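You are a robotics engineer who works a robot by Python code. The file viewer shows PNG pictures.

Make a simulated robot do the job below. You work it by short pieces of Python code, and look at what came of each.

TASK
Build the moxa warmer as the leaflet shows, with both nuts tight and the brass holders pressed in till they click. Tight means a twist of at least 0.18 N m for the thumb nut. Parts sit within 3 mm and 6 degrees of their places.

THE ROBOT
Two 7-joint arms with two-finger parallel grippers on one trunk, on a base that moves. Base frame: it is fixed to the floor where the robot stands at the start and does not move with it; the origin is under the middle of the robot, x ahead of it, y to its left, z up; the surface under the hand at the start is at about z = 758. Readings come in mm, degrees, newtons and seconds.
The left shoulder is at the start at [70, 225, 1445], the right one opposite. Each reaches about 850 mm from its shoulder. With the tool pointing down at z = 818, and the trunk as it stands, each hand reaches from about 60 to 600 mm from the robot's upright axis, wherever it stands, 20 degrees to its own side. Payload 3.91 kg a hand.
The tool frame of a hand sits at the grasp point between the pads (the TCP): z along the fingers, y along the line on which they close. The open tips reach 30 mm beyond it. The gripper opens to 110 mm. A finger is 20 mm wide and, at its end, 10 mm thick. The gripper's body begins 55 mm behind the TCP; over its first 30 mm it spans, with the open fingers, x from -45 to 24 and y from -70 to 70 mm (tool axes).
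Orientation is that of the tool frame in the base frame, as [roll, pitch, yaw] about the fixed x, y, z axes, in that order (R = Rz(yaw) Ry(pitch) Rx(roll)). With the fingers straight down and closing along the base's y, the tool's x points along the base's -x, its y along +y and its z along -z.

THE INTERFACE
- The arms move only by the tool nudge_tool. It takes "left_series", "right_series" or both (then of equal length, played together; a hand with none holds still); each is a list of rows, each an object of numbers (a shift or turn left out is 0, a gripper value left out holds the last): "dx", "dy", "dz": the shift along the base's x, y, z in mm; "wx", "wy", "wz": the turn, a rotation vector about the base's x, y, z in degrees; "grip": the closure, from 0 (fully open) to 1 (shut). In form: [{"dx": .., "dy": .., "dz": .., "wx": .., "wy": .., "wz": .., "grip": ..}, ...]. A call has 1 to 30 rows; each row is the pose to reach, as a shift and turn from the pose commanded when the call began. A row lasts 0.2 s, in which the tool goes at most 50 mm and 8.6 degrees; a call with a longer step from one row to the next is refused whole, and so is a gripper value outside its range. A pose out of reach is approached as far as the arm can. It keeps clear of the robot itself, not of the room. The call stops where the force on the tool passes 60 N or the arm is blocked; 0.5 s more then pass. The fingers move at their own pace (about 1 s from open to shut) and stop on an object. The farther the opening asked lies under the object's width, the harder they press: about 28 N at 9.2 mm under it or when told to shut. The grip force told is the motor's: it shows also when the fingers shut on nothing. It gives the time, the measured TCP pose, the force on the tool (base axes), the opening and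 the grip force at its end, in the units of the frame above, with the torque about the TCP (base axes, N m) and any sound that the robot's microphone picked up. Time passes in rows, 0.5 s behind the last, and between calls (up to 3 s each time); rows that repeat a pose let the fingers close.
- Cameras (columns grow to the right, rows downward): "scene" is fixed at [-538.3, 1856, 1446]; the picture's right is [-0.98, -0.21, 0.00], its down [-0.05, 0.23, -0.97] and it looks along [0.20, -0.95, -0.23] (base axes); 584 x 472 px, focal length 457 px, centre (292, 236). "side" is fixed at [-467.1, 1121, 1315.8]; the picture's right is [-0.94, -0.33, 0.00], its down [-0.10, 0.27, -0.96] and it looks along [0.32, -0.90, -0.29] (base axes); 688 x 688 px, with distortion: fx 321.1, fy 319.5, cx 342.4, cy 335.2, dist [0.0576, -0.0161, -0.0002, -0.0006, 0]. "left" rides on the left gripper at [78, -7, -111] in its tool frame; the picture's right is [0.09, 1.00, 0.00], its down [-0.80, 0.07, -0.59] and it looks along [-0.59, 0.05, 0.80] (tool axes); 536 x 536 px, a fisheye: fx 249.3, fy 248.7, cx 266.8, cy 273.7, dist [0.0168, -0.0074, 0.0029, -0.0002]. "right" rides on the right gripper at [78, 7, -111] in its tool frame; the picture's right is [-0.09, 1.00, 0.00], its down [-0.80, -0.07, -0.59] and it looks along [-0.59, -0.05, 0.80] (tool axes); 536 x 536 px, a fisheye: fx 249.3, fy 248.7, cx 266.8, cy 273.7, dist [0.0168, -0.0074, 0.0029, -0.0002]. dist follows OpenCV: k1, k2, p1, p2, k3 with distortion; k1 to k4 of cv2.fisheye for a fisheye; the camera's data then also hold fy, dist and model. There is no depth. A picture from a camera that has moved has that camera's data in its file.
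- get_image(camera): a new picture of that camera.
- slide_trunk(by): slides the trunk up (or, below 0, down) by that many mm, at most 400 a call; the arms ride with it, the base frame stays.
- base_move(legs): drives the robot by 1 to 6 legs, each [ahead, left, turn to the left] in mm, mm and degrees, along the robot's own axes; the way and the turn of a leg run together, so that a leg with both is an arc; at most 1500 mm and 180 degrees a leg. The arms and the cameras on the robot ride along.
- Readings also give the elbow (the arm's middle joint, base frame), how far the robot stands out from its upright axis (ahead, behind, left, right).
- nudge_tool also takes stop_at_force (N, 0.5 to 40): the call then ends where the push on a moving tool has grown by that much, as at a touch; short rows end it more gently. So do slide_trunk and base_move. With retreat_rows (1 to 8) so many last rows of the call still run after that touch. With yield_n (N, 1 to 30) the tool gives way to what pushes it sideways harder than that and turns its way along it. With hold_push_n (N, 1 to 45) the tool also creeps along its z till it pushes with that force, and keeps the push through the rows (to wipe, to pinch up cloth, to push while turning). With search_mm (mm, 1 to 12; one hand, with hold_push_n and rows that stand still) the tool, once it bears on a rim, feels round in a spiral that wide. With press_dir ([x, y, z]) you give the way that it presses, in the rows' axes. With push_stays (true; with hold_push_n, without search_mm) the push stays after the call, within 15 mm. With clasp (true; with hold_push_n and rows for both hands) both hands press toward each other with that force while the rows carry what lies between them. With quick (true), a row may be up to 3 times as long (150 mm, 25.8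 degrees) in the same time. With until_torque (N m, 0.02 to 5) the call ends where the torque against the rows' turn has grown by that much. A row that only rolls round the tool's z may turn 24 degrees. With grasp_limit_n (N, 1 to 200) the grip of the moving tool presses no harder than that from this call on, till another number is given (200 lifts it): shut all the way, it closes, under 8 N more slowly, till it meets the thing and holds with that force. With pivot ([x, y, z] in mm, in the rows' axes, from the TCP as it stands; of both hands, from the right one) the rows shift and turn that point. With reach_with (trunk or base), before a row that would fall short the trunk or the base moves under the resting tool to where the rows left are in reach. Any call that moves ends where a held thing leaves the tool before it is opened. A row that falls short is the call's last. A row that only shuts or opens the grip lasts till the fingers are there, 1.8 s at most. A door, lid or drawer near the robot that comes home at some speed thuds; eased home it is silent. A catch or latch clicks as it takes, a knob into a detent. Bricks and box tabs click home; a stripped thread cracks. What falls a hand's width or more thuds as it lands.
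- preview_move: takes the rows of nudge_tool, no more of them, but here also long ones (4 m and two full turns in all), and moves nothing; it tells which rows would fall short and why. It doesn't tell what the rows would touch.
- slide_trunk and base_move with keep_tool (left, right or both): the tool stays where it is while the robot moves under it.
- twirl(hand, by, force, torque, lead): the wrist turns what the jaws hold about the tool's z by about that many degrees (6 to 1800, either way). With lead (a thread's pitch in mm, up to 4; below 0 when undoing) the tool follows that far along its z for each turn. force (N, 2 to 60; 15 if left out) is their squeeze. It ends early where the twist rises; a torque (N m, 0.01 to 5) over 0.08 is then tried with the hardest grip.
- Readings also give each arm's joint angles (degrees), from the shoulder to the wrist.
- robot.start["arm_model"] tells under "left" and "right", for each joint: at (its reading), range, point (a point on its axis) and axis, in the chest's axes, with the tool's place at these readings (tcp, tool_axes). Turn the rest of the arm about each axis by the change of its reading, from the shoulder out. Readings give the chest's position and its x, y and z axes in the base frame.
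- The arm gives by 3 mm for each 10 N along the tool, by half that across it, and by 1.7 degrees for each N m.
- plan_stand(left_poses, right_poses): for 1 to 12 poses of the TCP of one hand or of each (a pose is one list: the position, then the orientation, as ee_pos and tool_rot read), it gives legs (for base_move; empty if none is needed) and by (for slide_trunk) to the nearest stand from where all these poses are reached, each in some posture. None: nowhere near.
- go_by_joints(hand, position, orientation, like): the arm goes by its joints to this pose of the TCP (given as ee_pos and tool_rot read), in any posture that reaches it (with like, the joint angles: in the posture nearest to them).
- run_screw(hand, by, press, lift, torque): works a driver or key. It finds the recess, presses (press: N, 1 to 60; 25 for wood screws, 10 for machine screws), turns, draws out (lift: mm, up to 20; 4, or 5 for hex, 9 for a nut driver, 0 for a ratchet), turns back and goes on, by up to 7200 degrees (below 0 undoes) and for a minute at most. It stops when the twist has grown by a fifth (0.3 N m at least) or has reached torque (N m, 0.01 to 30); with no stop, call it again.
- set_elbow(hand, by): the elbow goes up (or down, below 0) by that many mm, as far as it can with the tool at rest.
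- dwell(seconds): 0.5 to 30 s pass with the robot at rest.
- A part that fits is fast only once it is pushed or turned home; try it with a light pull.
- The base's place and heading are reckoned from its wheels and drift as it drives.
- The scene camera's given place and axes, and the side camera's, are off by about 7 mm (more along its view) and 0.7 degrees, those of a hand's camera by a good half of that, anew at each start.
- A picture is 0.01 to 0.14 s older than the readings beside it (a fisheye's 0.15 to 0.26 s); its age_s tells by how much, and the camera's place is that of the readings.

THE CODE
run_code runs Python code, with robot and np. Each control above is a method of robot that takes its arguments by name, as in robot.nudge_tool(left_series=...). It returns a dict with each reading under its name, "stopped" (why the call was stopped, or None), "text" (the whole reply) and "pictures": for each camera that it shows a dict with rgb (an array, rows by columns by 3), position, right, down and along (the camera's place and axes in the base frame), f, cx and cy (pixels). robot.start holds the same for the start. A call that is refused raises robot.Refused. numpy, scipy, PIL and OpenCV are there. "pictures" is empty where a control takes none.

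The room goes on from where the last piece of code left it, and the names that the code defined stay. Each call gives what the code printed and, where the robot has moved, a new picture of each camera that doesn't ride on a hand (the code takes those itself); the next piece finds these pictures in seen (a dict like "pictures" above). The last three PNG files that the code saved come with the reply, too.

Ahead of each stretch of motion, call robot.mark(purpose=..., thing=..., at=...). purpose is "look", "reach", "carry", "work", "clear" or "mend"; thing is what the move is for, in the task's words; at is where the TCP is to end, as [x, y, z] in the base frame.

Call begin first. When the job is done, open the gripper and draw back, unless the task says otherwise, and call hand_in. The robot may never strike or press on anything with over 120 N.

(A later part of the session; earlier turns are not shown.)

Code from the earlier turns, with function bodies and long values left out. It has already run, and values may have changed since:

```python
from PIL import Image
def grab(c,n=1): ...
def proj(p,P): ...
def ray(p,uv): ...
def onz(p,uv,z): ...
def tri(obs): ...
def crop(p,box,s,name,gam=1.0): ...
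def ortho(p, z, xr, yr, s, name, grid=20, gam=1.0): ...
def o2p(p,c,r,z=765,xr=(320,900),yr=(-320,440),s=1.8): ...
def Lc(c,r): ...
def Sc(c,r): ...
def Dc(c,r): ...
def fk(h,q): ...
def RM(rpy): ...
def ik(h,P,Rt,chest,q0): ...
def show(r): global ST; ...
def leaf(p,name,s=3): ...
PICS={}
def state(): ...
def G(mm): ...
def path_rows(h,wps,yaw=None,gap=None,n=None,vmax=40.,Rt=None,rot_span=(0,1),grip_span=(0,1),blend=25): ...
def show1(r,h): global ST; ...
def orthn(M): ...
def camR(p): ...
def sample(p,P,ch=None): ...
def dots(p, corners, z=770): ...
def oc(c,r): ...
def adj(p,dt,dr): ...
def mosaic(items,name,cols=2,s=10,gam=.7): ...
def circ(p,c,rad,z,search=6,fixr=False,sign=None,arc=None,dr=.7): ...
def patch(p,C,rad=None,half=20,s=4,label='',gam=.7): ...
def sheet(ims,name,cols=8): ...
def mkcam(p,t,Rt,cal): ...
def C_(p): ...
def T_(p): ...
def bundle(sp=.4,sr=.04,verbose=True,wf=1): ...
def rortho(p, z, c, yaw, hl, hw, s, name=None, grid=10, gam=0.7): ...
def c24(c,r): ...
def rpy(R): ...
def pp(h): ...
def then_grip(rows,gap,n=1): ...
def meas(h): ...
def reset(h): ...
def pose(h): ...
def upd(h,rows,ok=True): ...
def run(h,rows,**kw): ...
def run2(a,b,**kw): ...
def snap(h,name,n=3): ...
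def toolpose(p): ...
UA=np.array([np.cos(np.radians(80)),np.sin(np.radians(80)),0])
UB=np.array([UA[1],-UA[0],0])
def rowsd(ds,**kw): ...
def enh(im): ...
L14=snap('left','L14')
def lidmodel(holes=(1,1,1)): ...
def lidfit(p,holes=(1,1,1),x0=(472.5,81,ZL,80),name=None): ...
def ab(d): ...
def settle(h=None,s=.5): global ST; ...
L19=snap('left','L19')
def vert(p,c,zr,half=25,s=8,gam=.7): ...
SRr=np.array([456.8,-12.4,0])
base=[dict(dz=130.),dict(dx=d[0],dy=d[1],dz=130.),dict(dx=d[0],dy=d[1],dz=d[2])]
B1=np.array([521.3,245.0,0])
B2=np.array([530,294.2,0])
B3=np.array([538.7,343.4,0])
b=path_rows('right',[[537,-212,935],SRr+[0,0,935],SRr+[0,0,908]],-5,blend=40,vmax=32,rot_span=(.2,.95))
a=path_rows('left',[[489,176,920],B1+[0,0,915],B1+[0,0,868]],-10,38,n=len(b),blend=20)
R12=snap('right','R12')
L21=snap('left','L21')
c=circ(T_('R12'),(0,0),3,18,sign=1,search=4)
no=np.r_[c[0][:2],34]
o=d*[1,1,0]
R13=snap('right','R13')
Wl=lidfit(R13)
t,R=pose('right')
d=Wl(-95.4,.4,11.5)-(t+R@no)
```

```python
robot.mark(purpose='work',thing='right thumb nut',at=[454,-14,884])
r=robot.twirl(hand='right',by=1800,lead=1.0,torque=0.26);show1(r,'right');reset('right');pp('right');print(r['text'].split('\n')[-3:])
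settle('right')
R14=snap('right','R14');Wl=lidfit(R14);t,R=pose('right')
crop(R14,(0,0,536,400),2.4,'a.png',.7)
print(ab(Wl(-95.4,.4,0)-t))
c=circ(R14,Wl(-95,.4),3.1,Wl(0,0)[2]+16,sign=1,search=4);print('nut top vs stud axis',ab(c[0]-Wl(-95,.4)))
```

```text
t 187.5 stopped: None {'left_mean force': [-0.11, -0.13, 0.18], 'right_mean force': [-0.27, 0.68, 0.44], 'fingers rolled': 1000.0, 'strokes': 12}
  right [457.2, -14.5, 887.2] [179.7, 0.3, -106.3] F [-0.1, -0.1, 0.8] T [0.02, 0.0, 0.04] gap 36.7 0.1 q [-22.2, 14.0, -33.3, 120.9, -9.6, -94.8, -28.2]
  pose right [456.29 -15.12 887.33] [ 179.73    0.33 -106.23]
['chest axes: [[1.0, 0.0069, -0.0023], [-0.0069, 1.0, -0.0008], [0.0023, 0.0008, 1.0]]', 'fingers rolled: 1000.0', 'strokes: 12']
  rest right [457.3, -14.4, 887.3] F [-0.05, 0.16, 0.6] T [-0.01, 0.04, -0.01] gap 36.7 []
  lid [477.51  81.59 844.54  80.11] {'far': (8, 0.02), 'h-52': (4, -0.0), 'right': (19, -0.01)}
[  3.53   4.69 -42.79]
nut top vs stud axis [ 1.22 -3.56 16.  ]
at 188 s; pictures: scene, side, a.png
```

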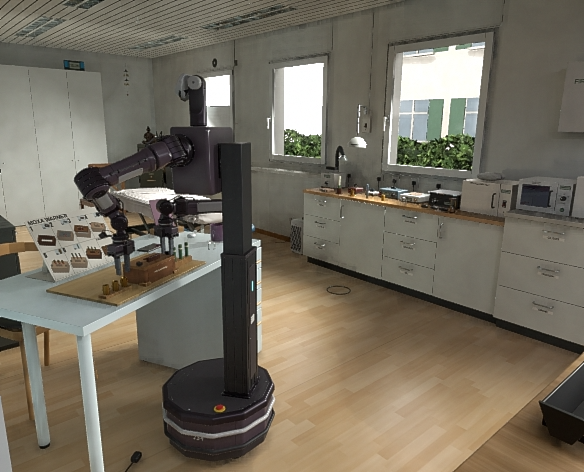

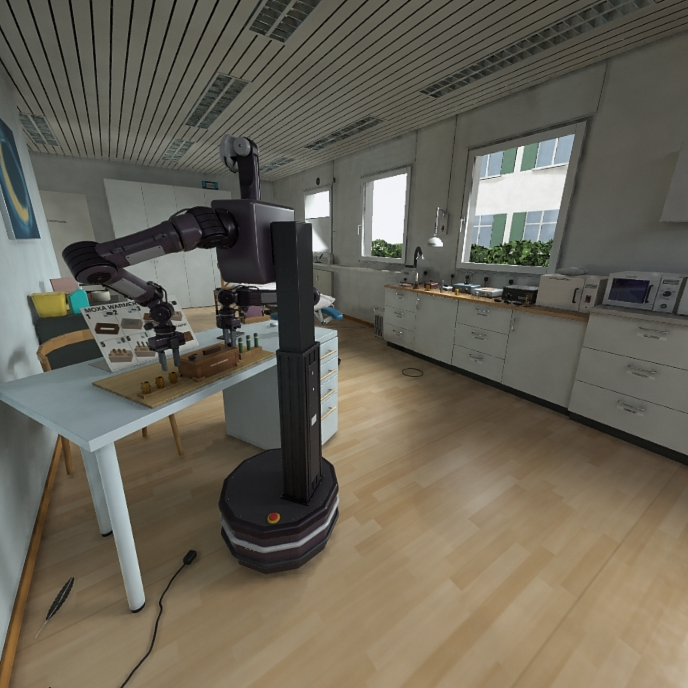

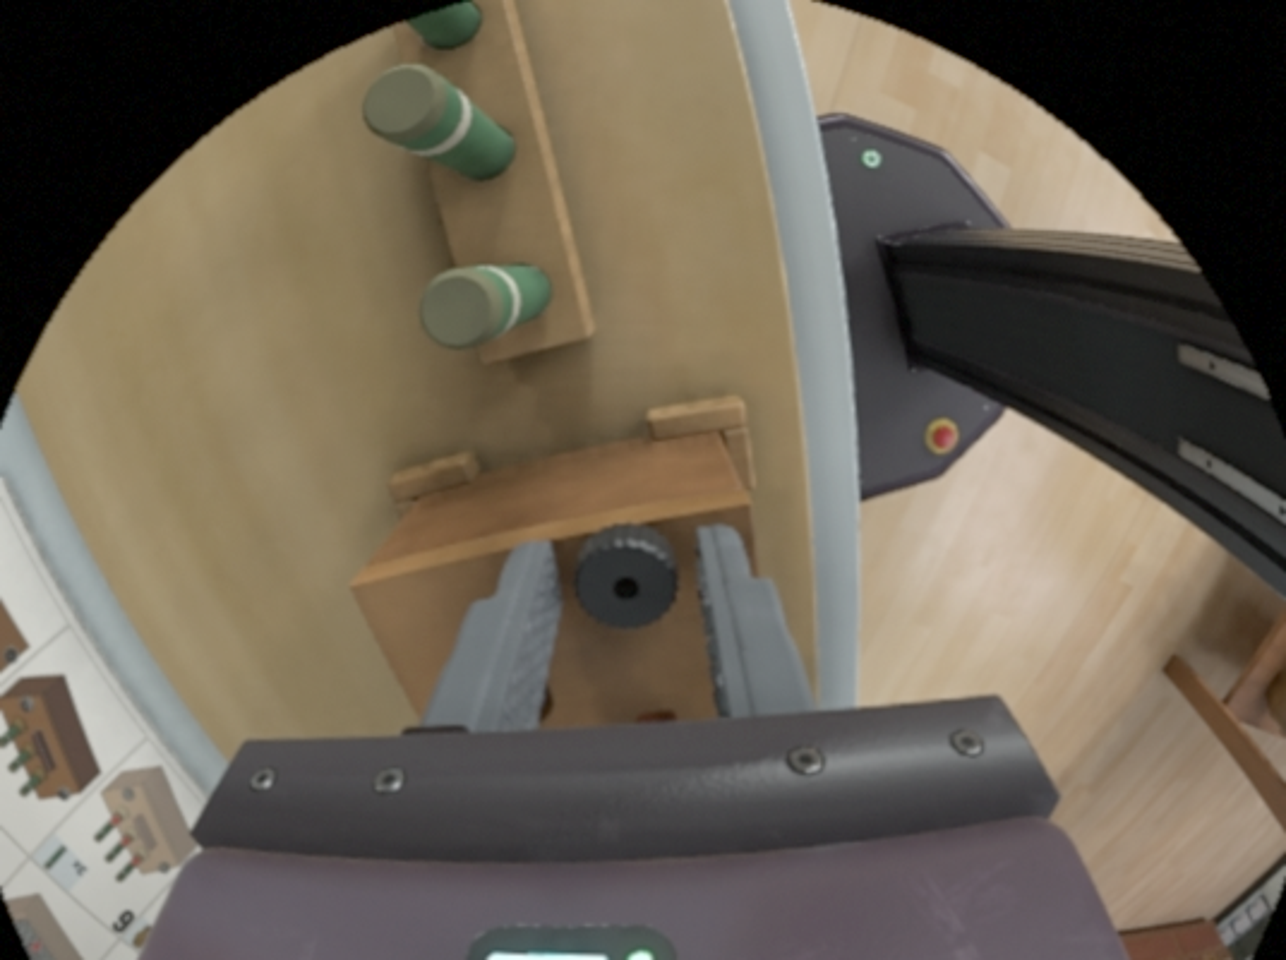

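```python
L22=snap('left','L22',6)
mosaic([(L21,(480,270),(56,60)),(L22,(480,270),(56,60))],'a.png',s=11)
print(circ(T_('R14'),(0,0),3,18,sign=1,search=4))
for n in('R12','R13','R14'): print(n,circ(T_(n),(0,0),12.4,18,sign=1,search=3,arc=(110,250)))
rortho(R14,850.5,SRr,80,90,90,6,'b.png')
```

```text
(array([-0.04264761,  0.03219485, 18.        ]), np.float64(3.119341159061425), np.float64(7.131422039140621))
R12 (array([ 1.96186886, -0.37609817, 18.        ]), np.float64(12.76493577204735), np.float64(6.1635346724629985))
R13 (array([ 0.85451349, -0.36490949, 18.        ]), np.float64(12.280125459188849), np.float64(9.177767659300745))
R14 (array([ 1.31022279, -0.01637559, 18.        ]), np.float64(13.208991089016273), np.float64(5.961813240744492))
at 188 s; pictures: a.png, b.png
```

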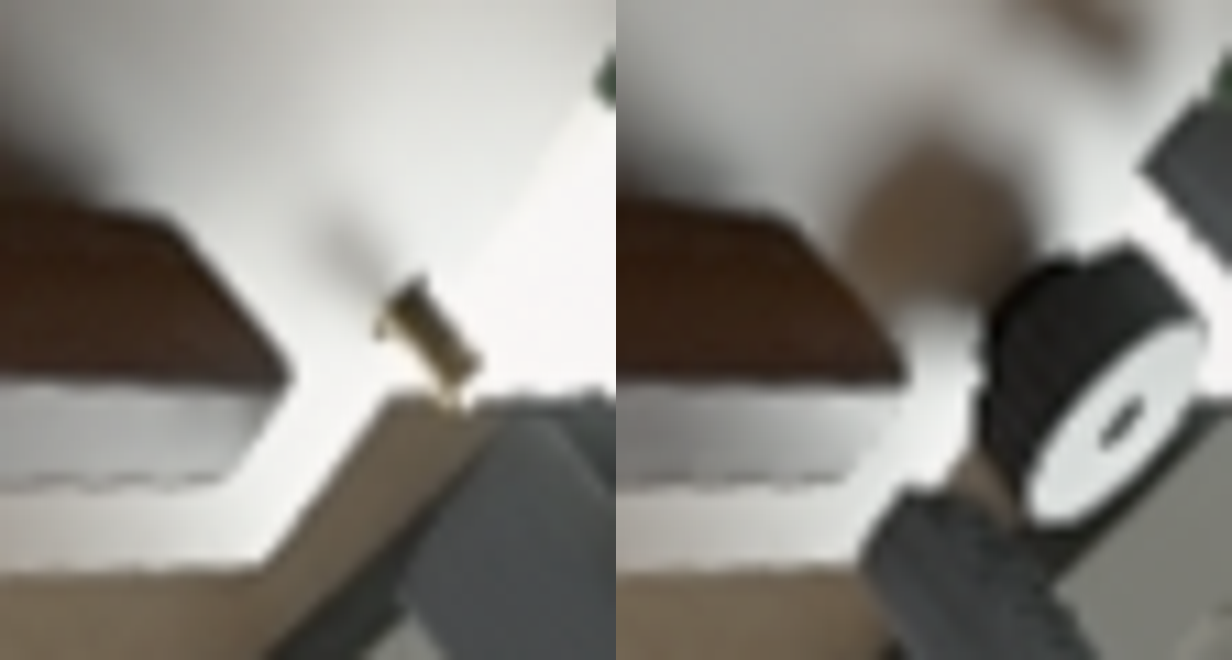

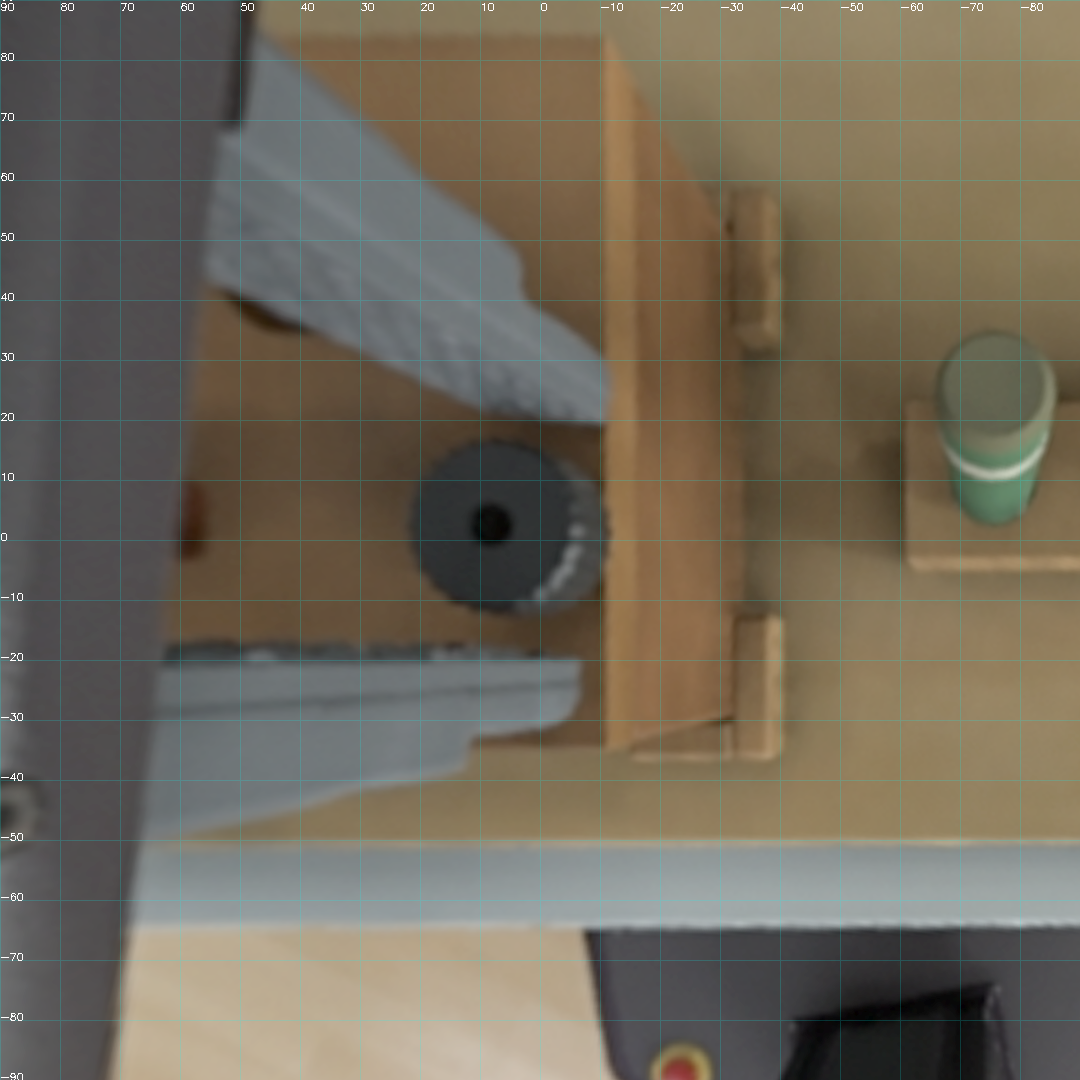

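```python
r=robot.twirl(hand='right',by=900,lead=1.0,torque=0.26);show1(r,'right');reset('right');pp('right');print(r['text'].split('\n')[-3:])
settle('right')
R15=snap('right','R15');L23=snap('left','L23',6)
mosaic([(L22,(480,270),(56,60)),(L23,(480,270),(56,60))],'a.png',s=11)
rortho(R15,850.5,SRr,80,90,90,6,'b.png')
```

```text
t 235.8 stopped: the twist at the wrist rose to the torque asked for {'left_mean force': [0.3, 0.13, 0.0], 'right_mean force': [0.67, -0.41, 0.61], 'fingers rolled': 524.0, 'strokes': 9}
  right [457.1, -14.1, 886.9] [179.7, 0.4, -36.2] F [-0.5, 1.1, 0.3] T [-0.01, 0.0, -0.01] gap 37.5 0.0 q [-24.0, 5.9, -23.7, 119.3, -39.7, -96.6, -79.8]
  pose right [456.69 -14.21 887.17] [179.79   0.37 -36.28]
['fingers rolled: 524.0', 'strokes: 9', 'stopped: the twist at the wrist rose to the torque asked for']
  rest right [457.0, -14.2, 887.0] F [-0.38, -0.21, 0.06] T [-0.02, 0.0, 0.02] gap 37.5 []
at 236 s; pictures: scene, side, a.png, b.png
```

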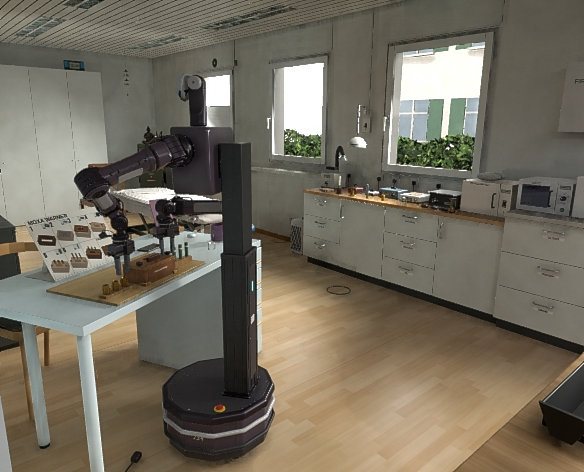

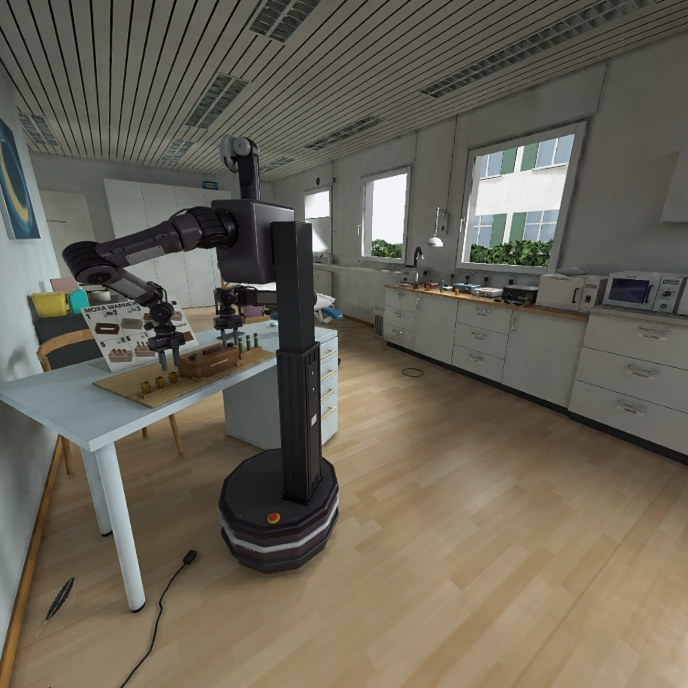

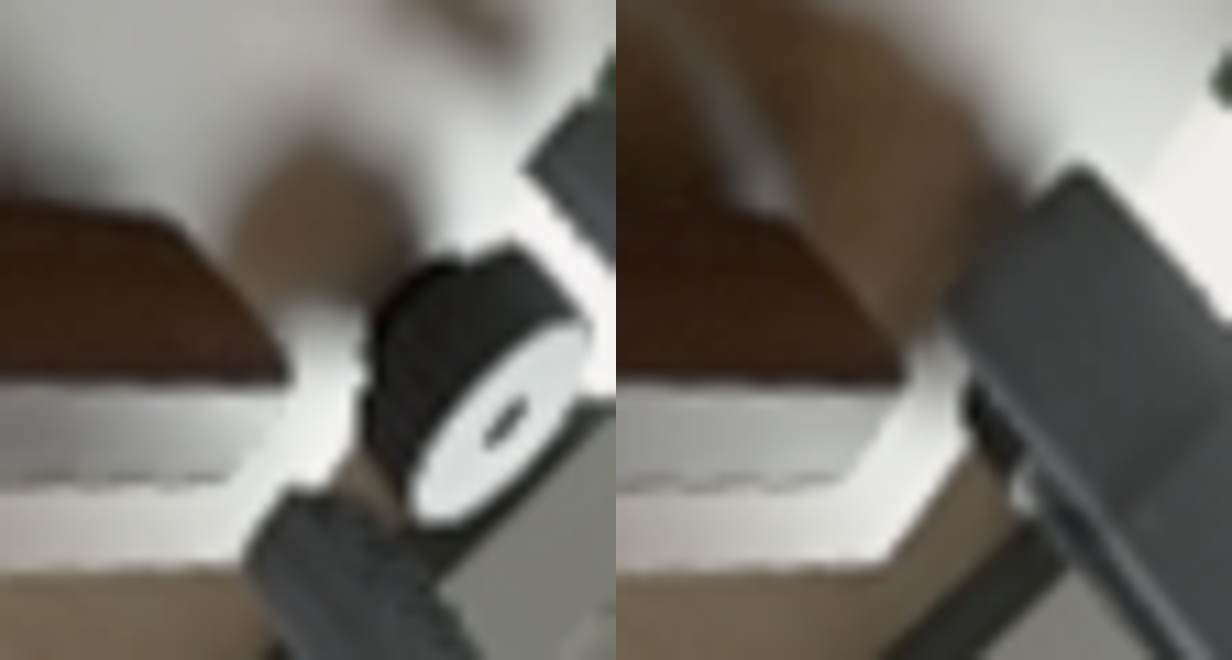

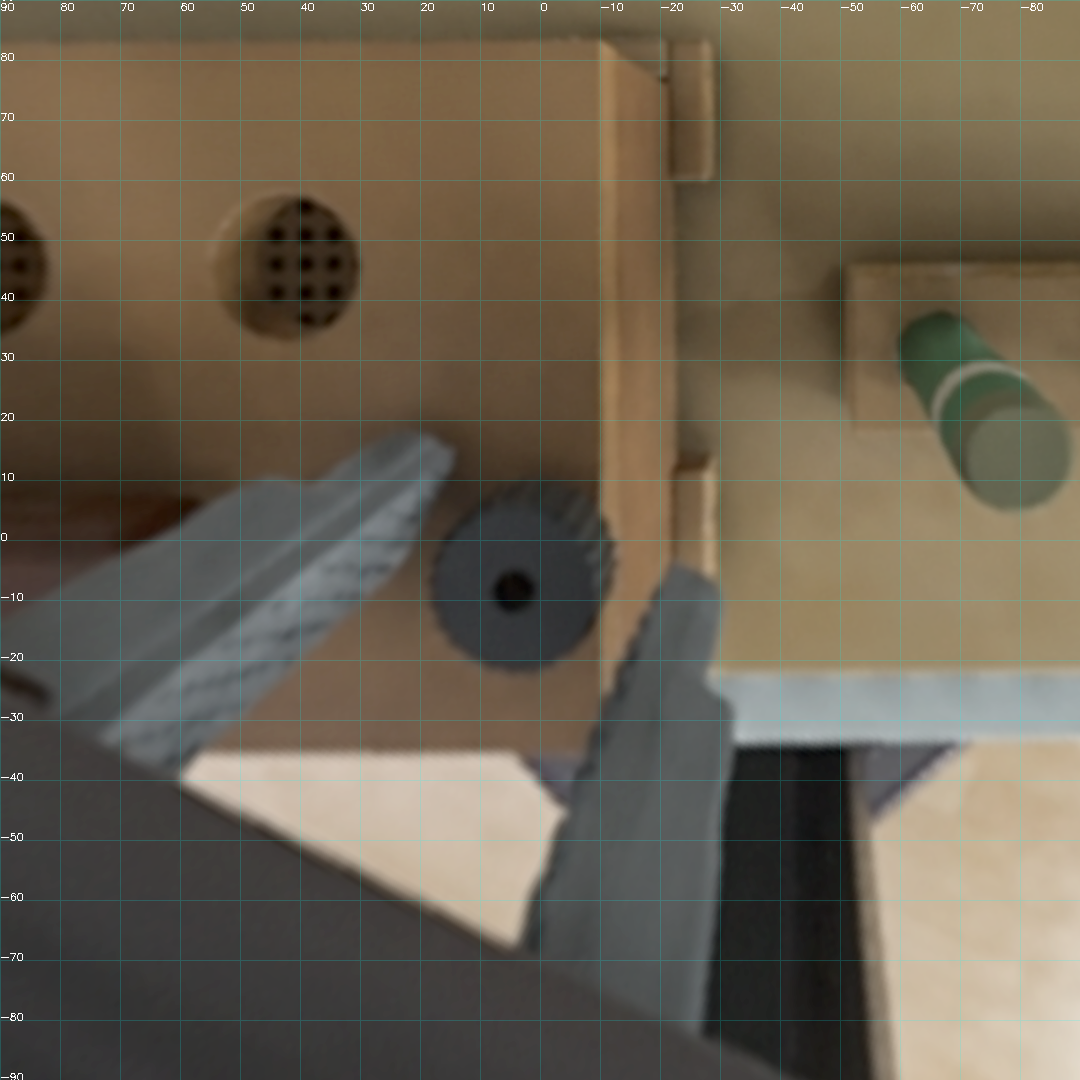

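```python
reset('left');L23=snap('left','L23');Wl=lidfit(L23);t,R=pp('left')
ZH=Wl(0,0)[2]-30.3
HB=[circ(L23,B,9.8,ZH,sign=1) for B in(B1,B2,B3)];print(HB)
print('tri',tri([(p,proj(p,circ(p,B1,9.8,820,sign=1)[0])) for p in(L14,L19,L23)]))
SK=[circ(R12,c,8.3,865.5,search=4)[0] for c in((460.5,-88),(452,-137),(443.8,-185))];print(SK)
g=HB[0][0]
robot.mark(purpose='reach',thing='brass holder 1',at=[g[0],g[1],833.5])
b=path_rows('right',[[456,-18,935],[443.5,-185,935],[443.5,-185,920]],-10,34,blend=22,rot_span=(.2,1))
a=path_rows('left',[[g[0],g[1],852],[g[0],g[1],ZH+13]],-10,36,n=len(b))
print(robot.preview_move(left_series=a,right_series=b)['text'])
r=run2(then_grip(a,0),b+[b[-1]]);settle('left')
L24=snap('left','L24');R16=snap('right','R16')
print(circ(T_('L24'),(0,0),9.8,13,sign=1,search=4))
mosaic([(L24,(0,0),(536,400)),(R16,(0,0),(536,400))],'c.png',cols=1,s=2)
```

```text
lid [470.68  81.12 850.57  79.56] {'far': (19, 0.04), 'h0': (6, -0.15), 'h52': (15, -0.1), 'left': (20, 0.07), 'near': (14, -0.09)}
  pose left [522.02 244.6  868.68] [179.85  -0.24  -9.54]
[(array([521.37200956, 244.34871665, 820.27025392]), np.float64(9.805228956892822), np.float64(9.077953154910185)), (array([530.13237075, 292.93850384, 820.27025392]), np.float64(9.790051315101023), np.float64(10.57747760420577)), (array([538.7955979 , 341.45541313, 820.27025392]), np.float64(9.75900600238057), np.float64(11.240890439613615))]
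tri (array([521.6, 244.4, 820.8]), [[0.0, -0.0], [-0.2, 0.0], [-0.1, 0.1]])
[array([461.59803508, -91.0102623 , 865.5       ]), array([ 453.13891172, -141.2869901 ,  865.5       ]), array([ 446.19456922, -188.99995563,  865.5       ])]
every row is in reach
t 240.2 stopped: None {"left joints allow a turn about the tool's z of": [140.0, -230.0], "right joints allow a turn about the tool's z of": [160.0, 0.0]}
  left [521.3, 242.3, 834.3] [-179.7, 0.2, -10.0] F [0.0, 1.0, 1.6] T [-0.01, 0.03, 0.0] gap 24.4 27.9 q [59.1, 48.8, -104.1, 106.5, -58.2, -29.5, -48.6]
  innov [-0.6 -1.   0.7]
  pose left [521.04 243.77 833.66] [-179.82    0.09  -10.03]
t 240.2 stopped: None {"left joints allow a turn about the tool's z of": [140.0, -230.0], "right joints allow a turn about the tool's z of": [160.0, 0.0]}
  right [443.3, -186.3, 919.7] [-179.9, 0.3, -10.2] F [-0.6, 0.4, 0.0] T [0.03, 0.0, 0.02] gap 34.2 0.0 q [-41.1, -7.8, 7.4, 135.2, -12.5, -93.8, -167.7]
  innov [-0.5 -1.7 -0.3]
  pose right [ 443.2  -186.07  919.81] [-179.95    0.18  -10.13]
  rest left [521.3, 242.5, 834.3] F [0.1, 0.09, 2.28] T [-0.02, -0.04, -0.02] gap 24.3 []
(array([ 1.20367148,  0.05536874, 13.        ]), np.float64(9.72718517952913), np.float64(9.550230292010069))
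at 241 s; pictures: scene, side, c.png
```

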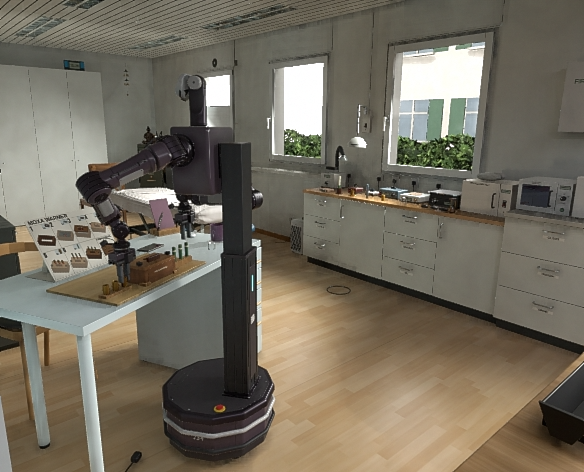

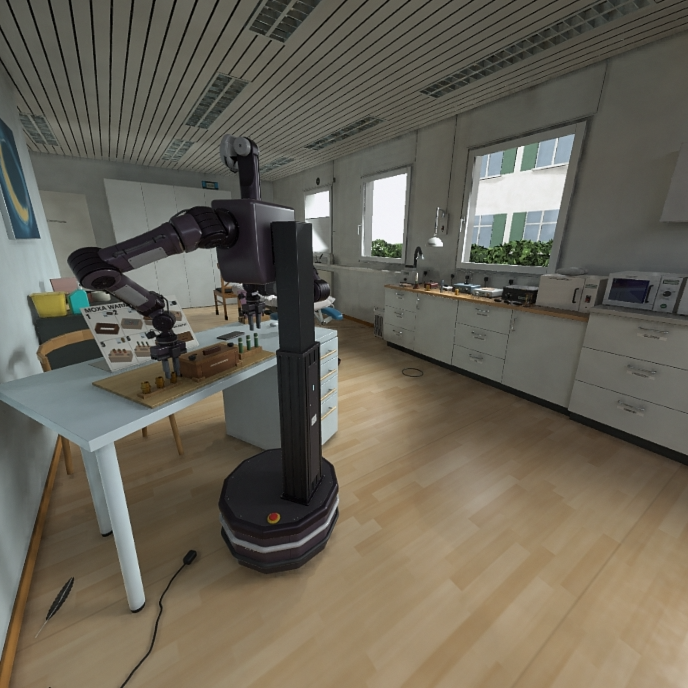

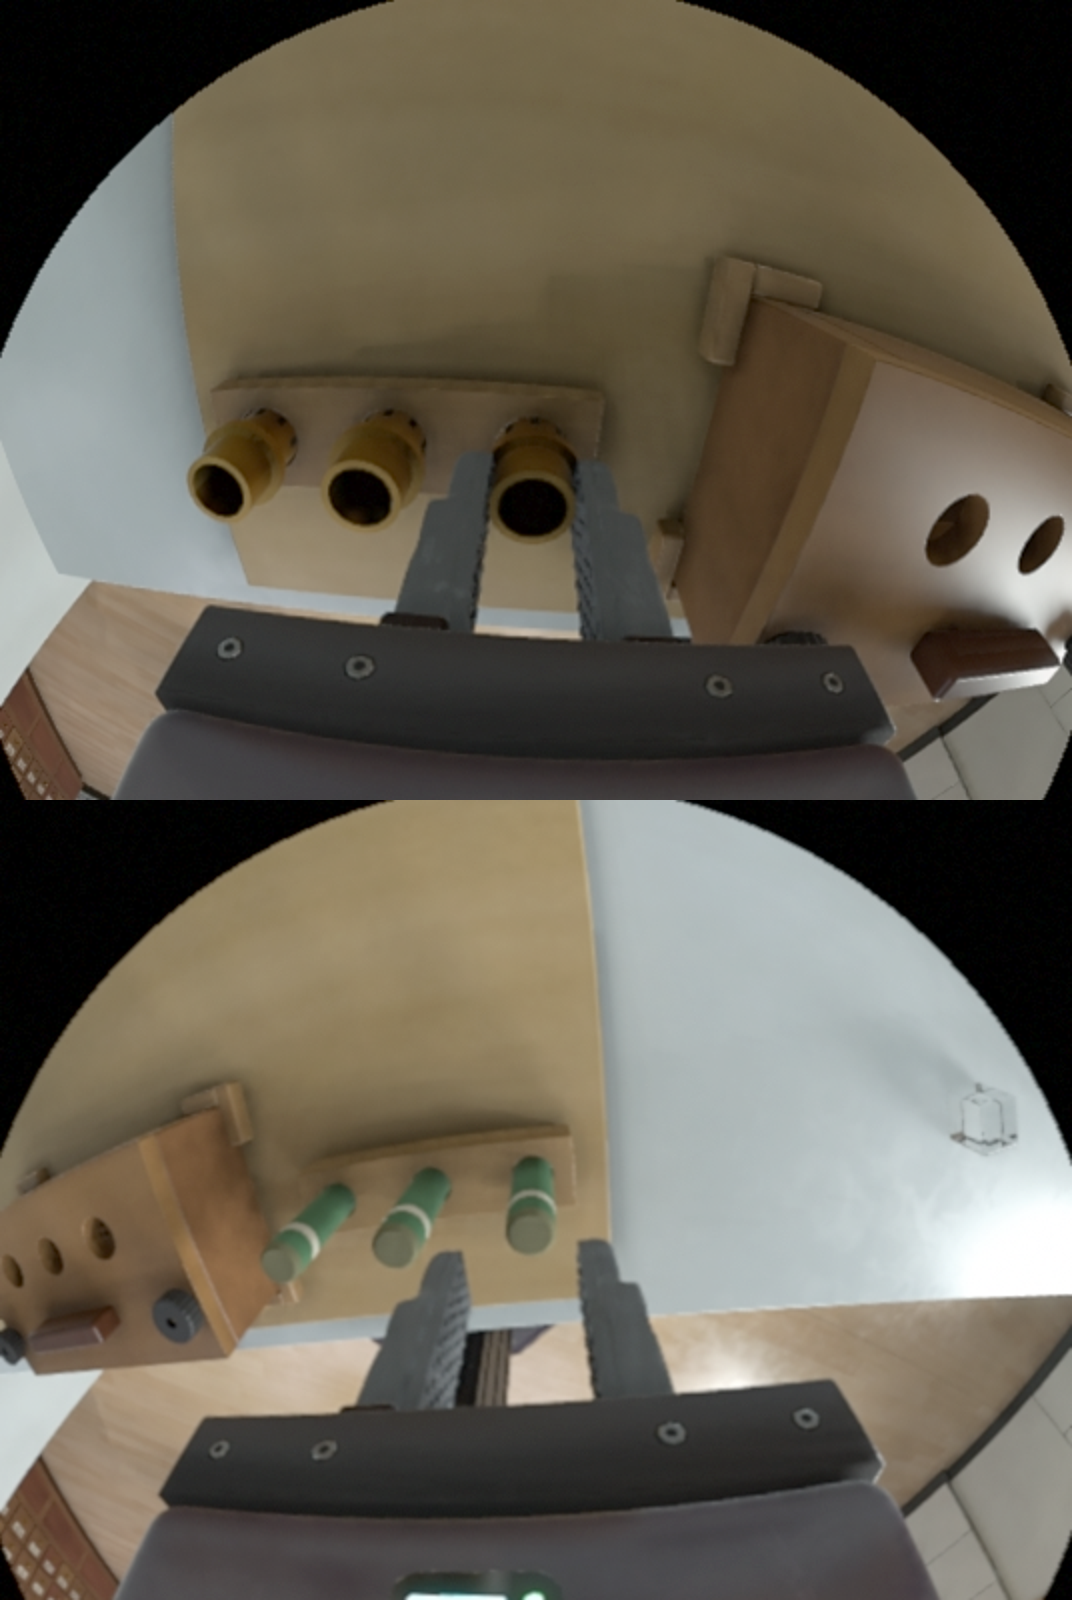

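```python
LC=np.array([471.5,80.8,0]);H={k:LC+a*UA+46.8*UB for k,a in((1,-52),(2,0),(3,52))}
def carry_holder(k):
    t,R=pose('left');tg=H[k]-1.0*UB
    robot.mark(purpose='carry',thing='brass holder %d'%k,at=list(tg+[0,0,886]))
    rows=path_rows('left',[[t[0],t[1],945],tg+[0,0,945],tg+[0,0,924]],-10,blend=30,vmax=34)
    pv=robot.preview_move(left_series=rows)['text'];assert pv.startswith('every'),pv
    r=run('left',rows);settle('left');return r
r=carry_holder(1)
L25=snap('left','L25');R17=snap('right','R17');Wl=lidfit(L25,holes=(1,1,0),name='a.png');t,R=pose('left')
c=circ(T_('L25'),(0,0),9.8,13,sign=1,search=4);print(c)
print('hole - holder top',ab(Wl(-52,46.8)-(t+R@c[0])))
Wr=lidfit(R17)
sheet([vert(R17,Wr(-52,46.8),(835,935),half=30,s=9),vert(L25,Wl(-52,46.8),(835,935),half=30,s=9)],'b.png',2)
```

```text
t 244.4 stopped: None {"left joints allow a turn about the tool's z of": [190.0, -180.0]}
  left [507.3, 22.2, 923.0] [179.9, -0.1, -10.0] F [-0.1, 0.1, -0.6] T [-0.03, 0.03, -0.01] gap 24.3 28.4 q [81.9, 4.9, -113.4, 103.4, -68.0, -13.5, -2.8]
  innov [-0.3  0.2 -0.7]
  pose left [507.39  21.76 923.61] [179.92  -0.07 -10.02]
  rest left [507.5, 22.2, 923.0] F [-0.24, -0.2, -0.47] T [0.02, -0.02, -0.01] gap 24.3 []
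  lid [471.11  80.25 850.57  79.8 ] {'far': (31, 0.03), 'h0': (23, -0.12), 'h52': (23, -0.1), 'left': (16, 0.08), 'near': (23, 0.15), 'right': (17, -0.18)}
(array([ 1.19593183, -0.02037541, 13.        ]), np.float64(9.732590537063237), np.float64(8.832331883688235))
hole - holder top [ -0.86  -0.48 -60.04]
  lid [470.53  82.23 848.41  79.96] {'far': (3, 0.74), 'h-52': (18, -0.05), 'h0': (11, -0.11), 'h52': (6, -0.26), 'near': (25, 0.14), 'right': (20, -0.18)}
at 245 s; pictures: scene, side, a.png, b.png
```

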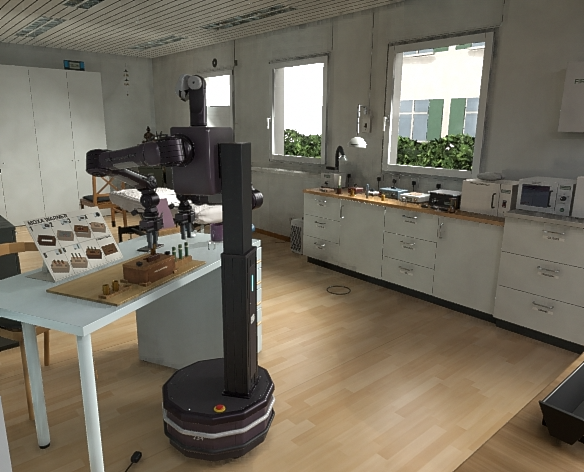

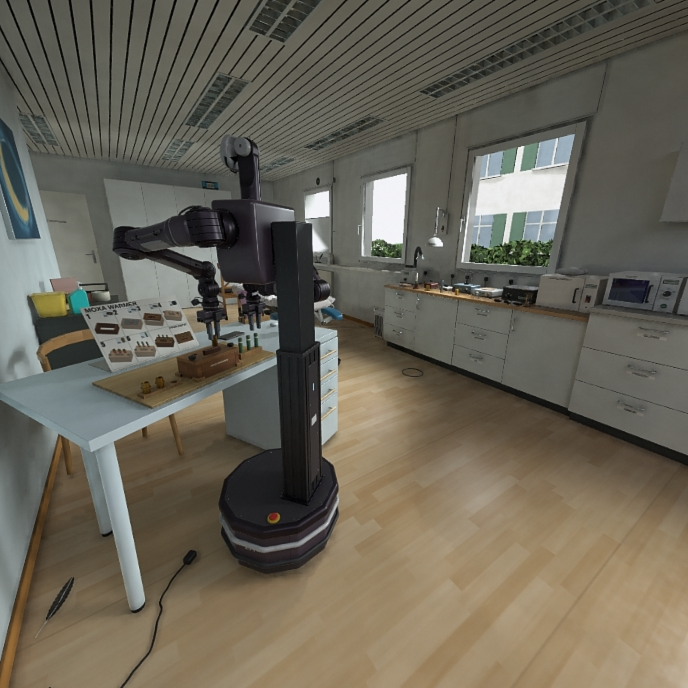

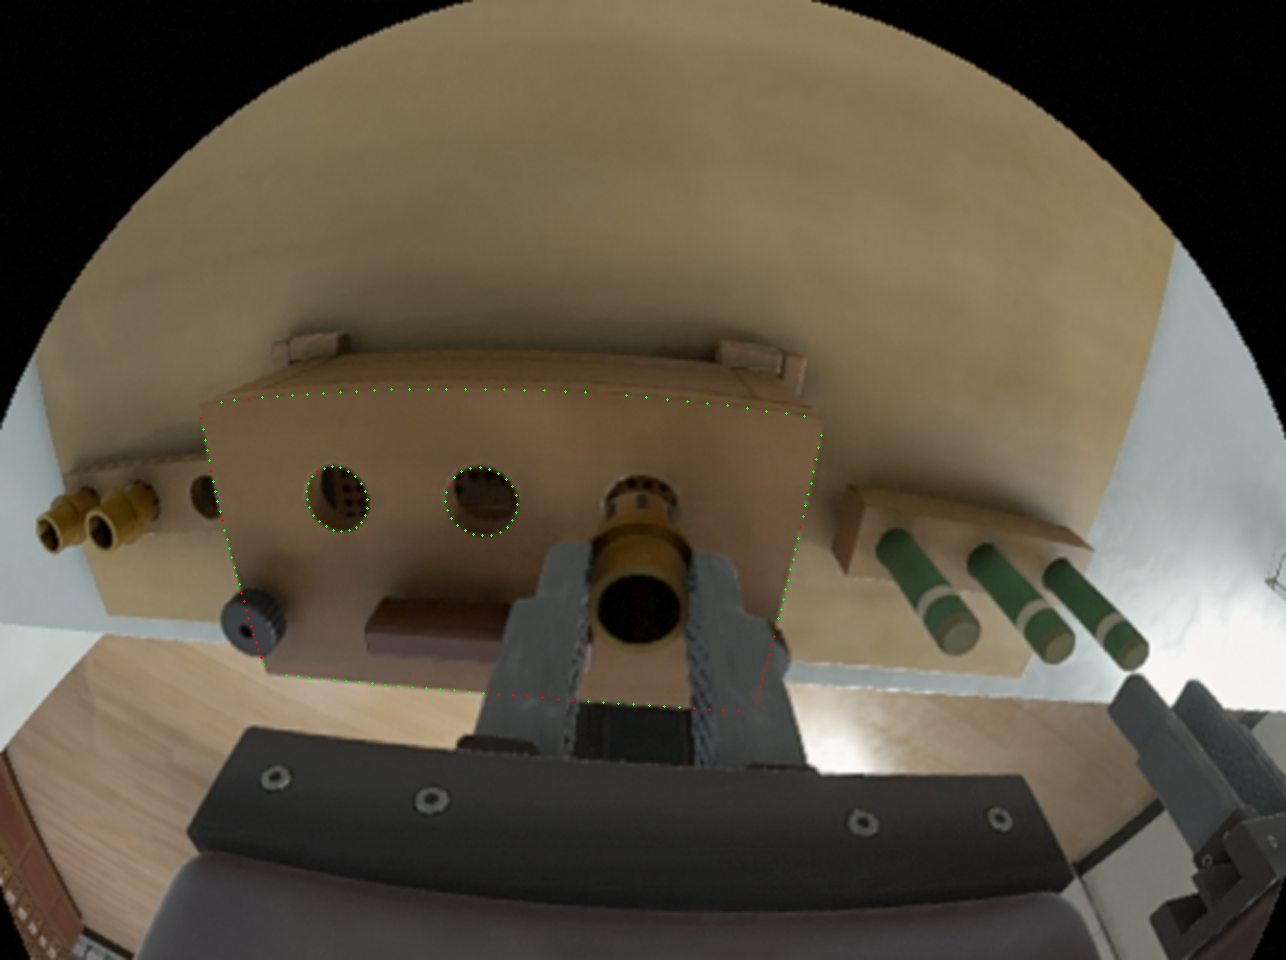

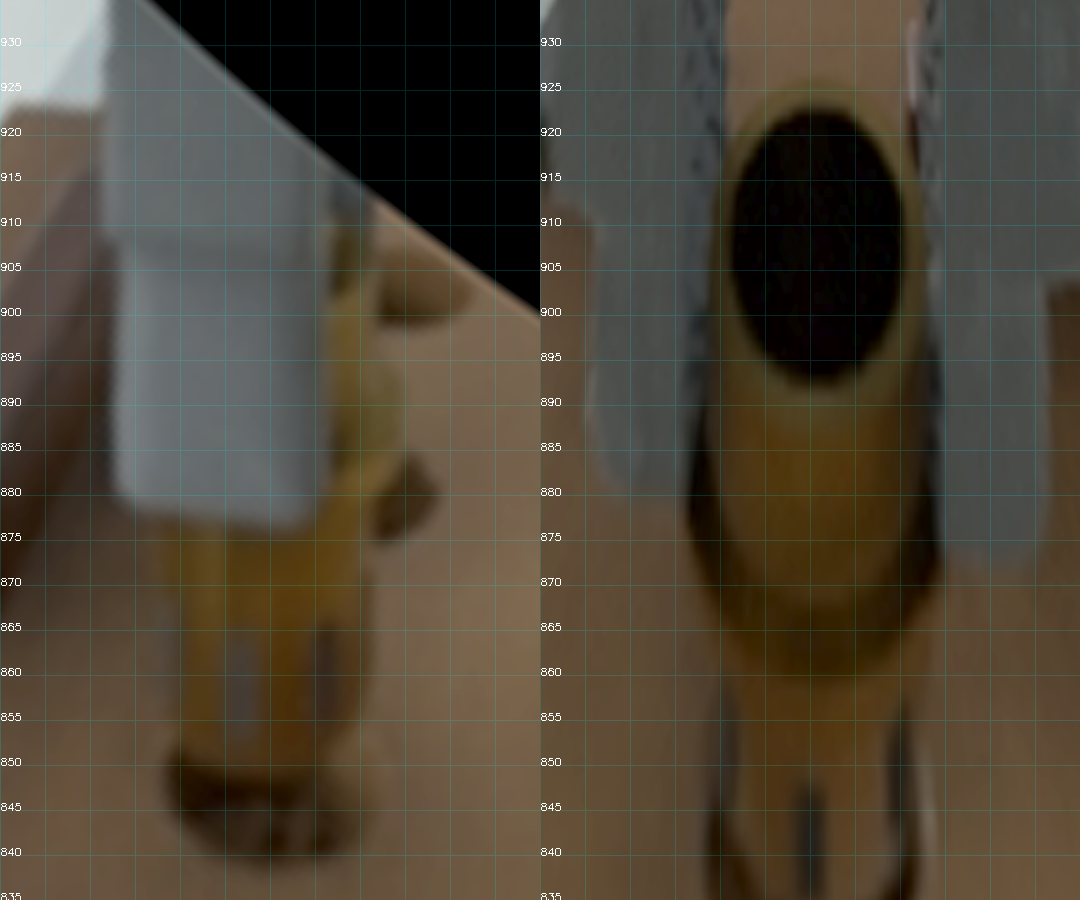

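```python
def hstate(a,holes,name='Lx'):
    p=snap('left',name);Wl=lidfit(p,holes=holes);t,R=pose('left')
    c=circ(T_(name),(0,0),9.8,13,sign=1,search=5);d=Wl(a,46.8)-(t+R@c[0])
    print('  in hand',c[0].round(2),round(c[1],2),'hole - holder top',ab(d));return d
o=-.86*UA-.3*UB
r=run('left',rowsd([o-[0,0,z] for z in (2,5,8,11,15,19,23,27,30,33,35,37,39,41)]),stop_at_force=7);settle('left')
d=hstate(-52,(1,1,0))
```

```text
t 248.3 stopped: stopped in row 14 (left hand): the force on the tool changed by as much as was asked; the commanded pose now lies on the row's line, as far along as the tool got {"left joints allow a turn about the tool's z of": [180.0, -190.0], 'heard': 'snap', 'stopped in row 14 (left hand)': "the force on the tool changed by as much as was asked; the commanded pose now lies on the row's line, as far along as the tool got"}
  left [509.1, 21.3, 886.3] [179.9, -0.2, -10.0] F [0.2, -0.2, -1.4] T [0.0, -0.11, 0.03] gap 24.3 27.9 q [78.0, 3.6, -116.7, 98.3, -64.1, -16.1, -6.4]
  pose left [508.75  21.33 886.34] [179.88  -0.23  -9.99]
  rest left [509.1, 21.3, 886.3] F [1.96, -0.44, -1.11] T [0.0, -0.08, -0.02] gap 24.3 []
  lid [471.4   80.36 850.73  79.79] {'far': (30, -0.06), 'h0': (24, -0.18), 'h52': (24, -0.14), 'left': (13, 0.05), 'right': (16, -0.03)}
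  in hand [ 1.24  0.01 13.  ] 9.78 hole - holder top [ -0.49  -1.72 -22.61]
at 249 s; pictures: scene, side
```

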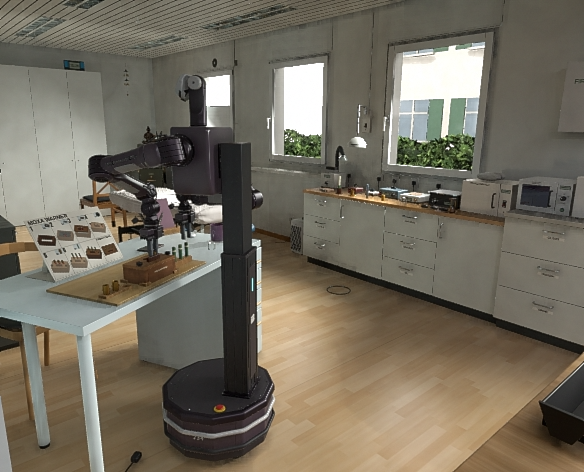

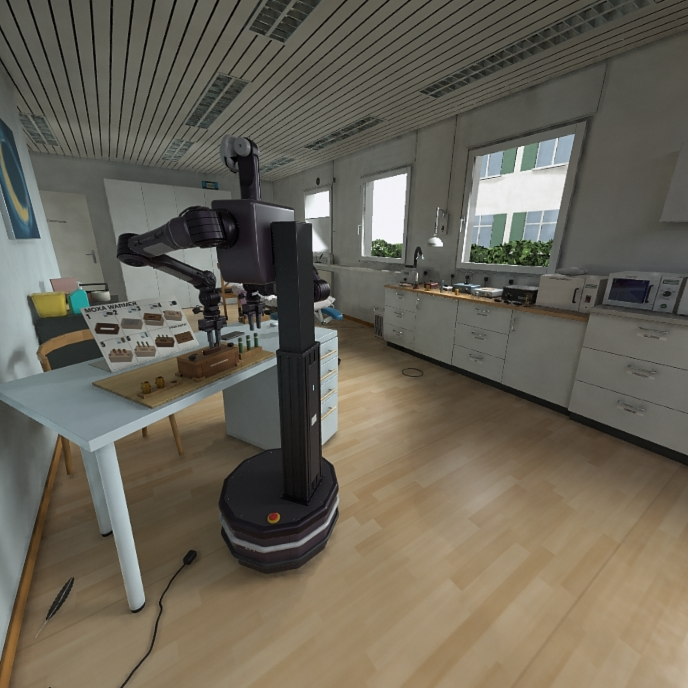

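```python
robot.mark(purpose='work',thing='brass holder 1',at=[508.7,21.3,887])
r=run('left',rowsd([[0,0,z] for z in (.7,1.4,2.1,2.8)]),stop_at_force=3);settle('left')
d=hstate(-52,(1,1,0))
R17=snap('right','R17');Image.fromarray(vert(R17,Wr(-52,46.8),(825,905),half=40,s=9)).save('b.png')
```

```text
t 250.1 stopped: stopped in row 4 (left hand): the force on the tool changed by as much as was asked; the commanded pose now lies on the row's line, as far along as the tool got {"left joints allow a turn about the tool's z of": [180.0, -190.0], 'stopped in row 4 (left hand)': "the force on the tool changed by as much as was asked; the commanded pose now lies on the row's line, as far along as the tool got"}
  left [508.7, 21.4, 886.7] [180.0, -0.1, -9.9] F [1.7, 0.1, -1.4] T [0.0, 0.03, -0.03] gap 24.3 28.2 q [78.0, 3.5, -116.7, 98.4, -64.2, -16.1, -6.4]
  pose left [508.37  21.42 886.71] [179.95  -0.15  -9.96]
  rest left [508.6, 21.4, 886.8] F [2.53, -0.5, -1.73] T [0.0, 0.04, -0.06] gap 24.3 []
  lid [471.12  80.19 851.12  80.1 ] {'far': (27, 0.08), 'h0': (23, -0.16), 'h52': (24, -0.14), 'left': (13, 0.04), 'right': (16, -0.03)}
  in hand [ 1.22 -0.01 13.  ] 9.74 hole - holder top [ -0.51  -1.26 -22.59]
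at 251 s; pictures: scene, side, b.png
```

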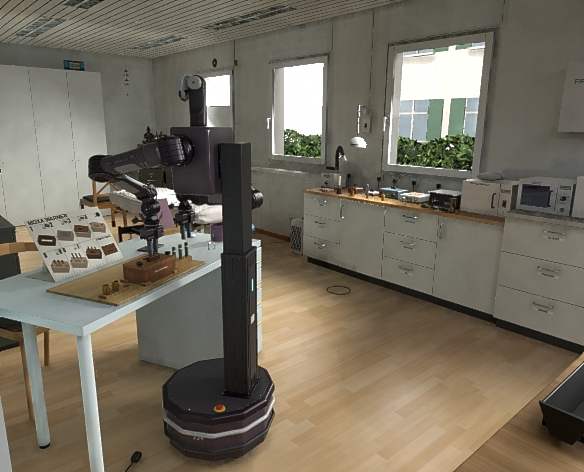

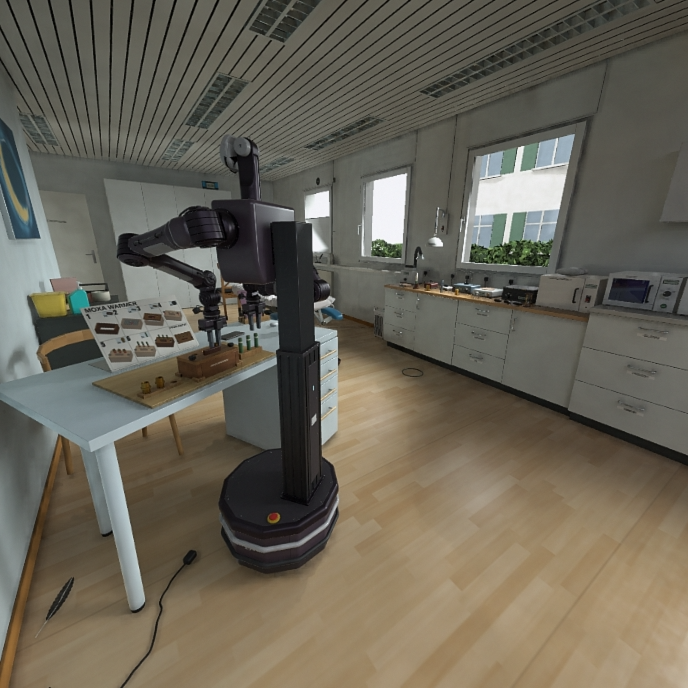

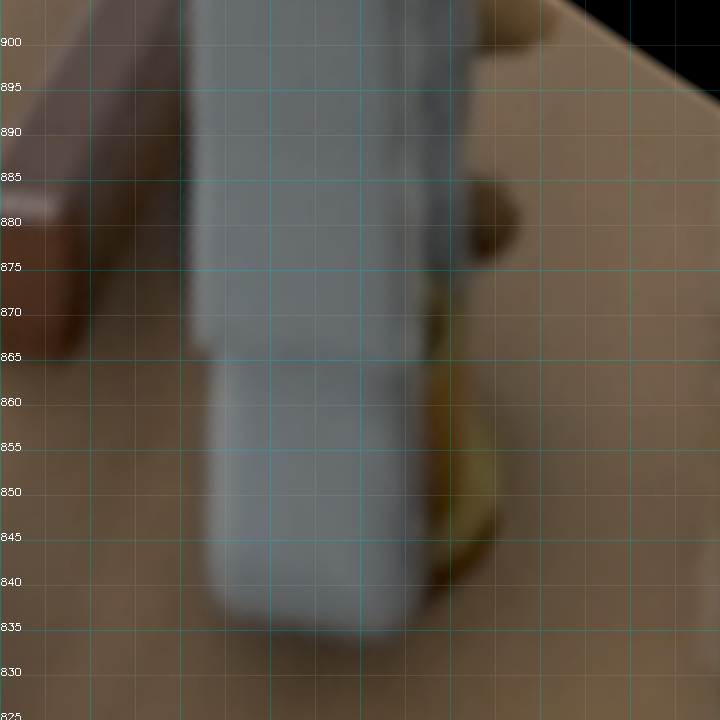

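```python
def fetch_holder(k,B):
    robot.mark(purpose='clear',thing='brass holder %d'%(k-1),at=list(pose('left')[0]+[0,0,38]))
    run('left',[dict(grip=G(37))])
    t,R=pose('left')
    robot.mark(purpose='reach',thing='brass holder %d'%k,at=[B[0],B[1],833.5])
    rows=path_rows('left',[[t[0],t[1],925],[B[0],B[1],920],[B[0],B[1],860]],-10,blend=25,vmax=42)
    run('left',rows);settle()
    p=snap('left','Lh%d'%k);c=circ(p,B,9.8,820.3,sign=1);print(c);g=c[0]
    assert abs(c[1]-9.8)<.4 and np.hypot(*(g-B)[:2])<4
    rows=path_rows('left',[[g[0],g[1],851],[g[0],g[1],833.7]],-10,n=4)
    run('left',then_grip(rows,0));settle('left')
    p=snap('left','Lg%d'%k);print(circ(T_('Lg%d'%k),(0,0),9.8,13,sign=1,search=4));return p
p=fetch_holder(2,np.array([530.2,293.5,0]))
assert 23<ST['left_finger_gap']<26
r=carry_holder(2)
d=hstate(0,(1,0,0))
R17=snap('right','R17')
sheet([vert(R17,Wr(0,46.8),(835,935),half=30,s=9),vert(R17,Wr(-52,46.8),(815,915),half=30,s=9)],'b.png',2)
crop(PICS['Lx'],(0,0,536,400),2.4,'a.png',.7)
```

```text
t 251.4 stopped: None {'left_mean force': [1.24, -0.09, 0.06], 'right_mean force': [-0.1, -0.03, -0.1], "left joints allow a turn about the tool's z of": [180.0, -190.0]}
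  left [506.7, 21.6, 887.0] [180.0, -0.1, -9.9] F [-0.1, -0.2, 0.2] T [0.0, 0.01, 0.04] gap 36.8 0.1 q [77.8, 3.4, -116.7, 98.4, -64.3, -16.2, -6.3]
  innov [-1.9  0.2 -0.3]
  pose left [507.36  21.52 886.54] [179.97  -0.17  -9.97]
t 254.8 stopped: None {"left joints allow a turn about the tool's z of": [130.0, -230.0]}
  left [529.8, 292.2, 860.2] [-179.8, 0.0, -10.0] F [-0.8, 0.0, 0.7] T [0.0, 0.0, 0.0] gap 36.8 0.1 q [78.5, 54.2, -123.6, 111.3, -51.1, -20.9, -48.7]
  innov [-0.3 -1.5  0.4]
  pose left [530.01 292.65 860.24] [-179.93    0.01  -10.  ]
(array([530.3118664 , 293.67094888, 820.3       ]), np.float64(9.788952864727307), np.float64(9.676770395728377))
t 257.1 stopped: None {"left joints allow a turn about the tool's z of": [130.0, -230.0]}
  left [530.0, 293.0, 834.3] [-179.8, 0.1, -10.1] F [1.0, -0.3, 2.4] T [0.0, -0.01, 0.0] gap 24.3 27.6 q [75.0, 51.9, -124.1, 106.9, -47.4, -21.2, -50.8]
  innov [-0.3 -0.1  0.7]
  pose left [530.17 293.63 833.99] [-179.94    0.03  -10.03]
  rest left [530.1, 293.0, 834.3] F [-0.37, -0.06, 2.23] T [0.04, -0.01, -0.03] gap 24.2 []
(array([ 0.90787346, -0.12192742, 13.        ]), np.float64(9.742238961867123), np.float64(10.210457655722976))
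t 261.1 stopped: None {"left joints allow a turn about the tool's z of": [180.0, -180.0]}
  left [517.4, 71.7, 923.7] [179.9, 0.0, -10.0] F [-0.5, 1.0, -0.7] T [-0.01, 0.0, -0.01] gap 24.2 27.7 q [80.0, 15.9, -111.5, 108.8, -69.7, -16.8, -8.6]
  innov [-0.1 -0.  -0.1]
  pose left [516.57  72.84 923.96] [179.95   0.01 -10.  ]
  rest left [515.7, 72.7, 923.7] F [-0.2, -0.28, -0.88] T [-0.01, -0.02, 0.01] gap 24.2 []
  lid [471.94  80.01 851.16  80.65] {'far': (26, 0.26), 'h52': (24, -0.18), 'left': (19, 0.11), 'near': (10, 0.02), 'right': (18, -0.16)}
  in hand [ 0.93 -0.06 13.  ] 9.8 hole - holder top [ -0.2    0.66 -59.79]
at 262 s; pictures: scene, side, b.png, a.png
```

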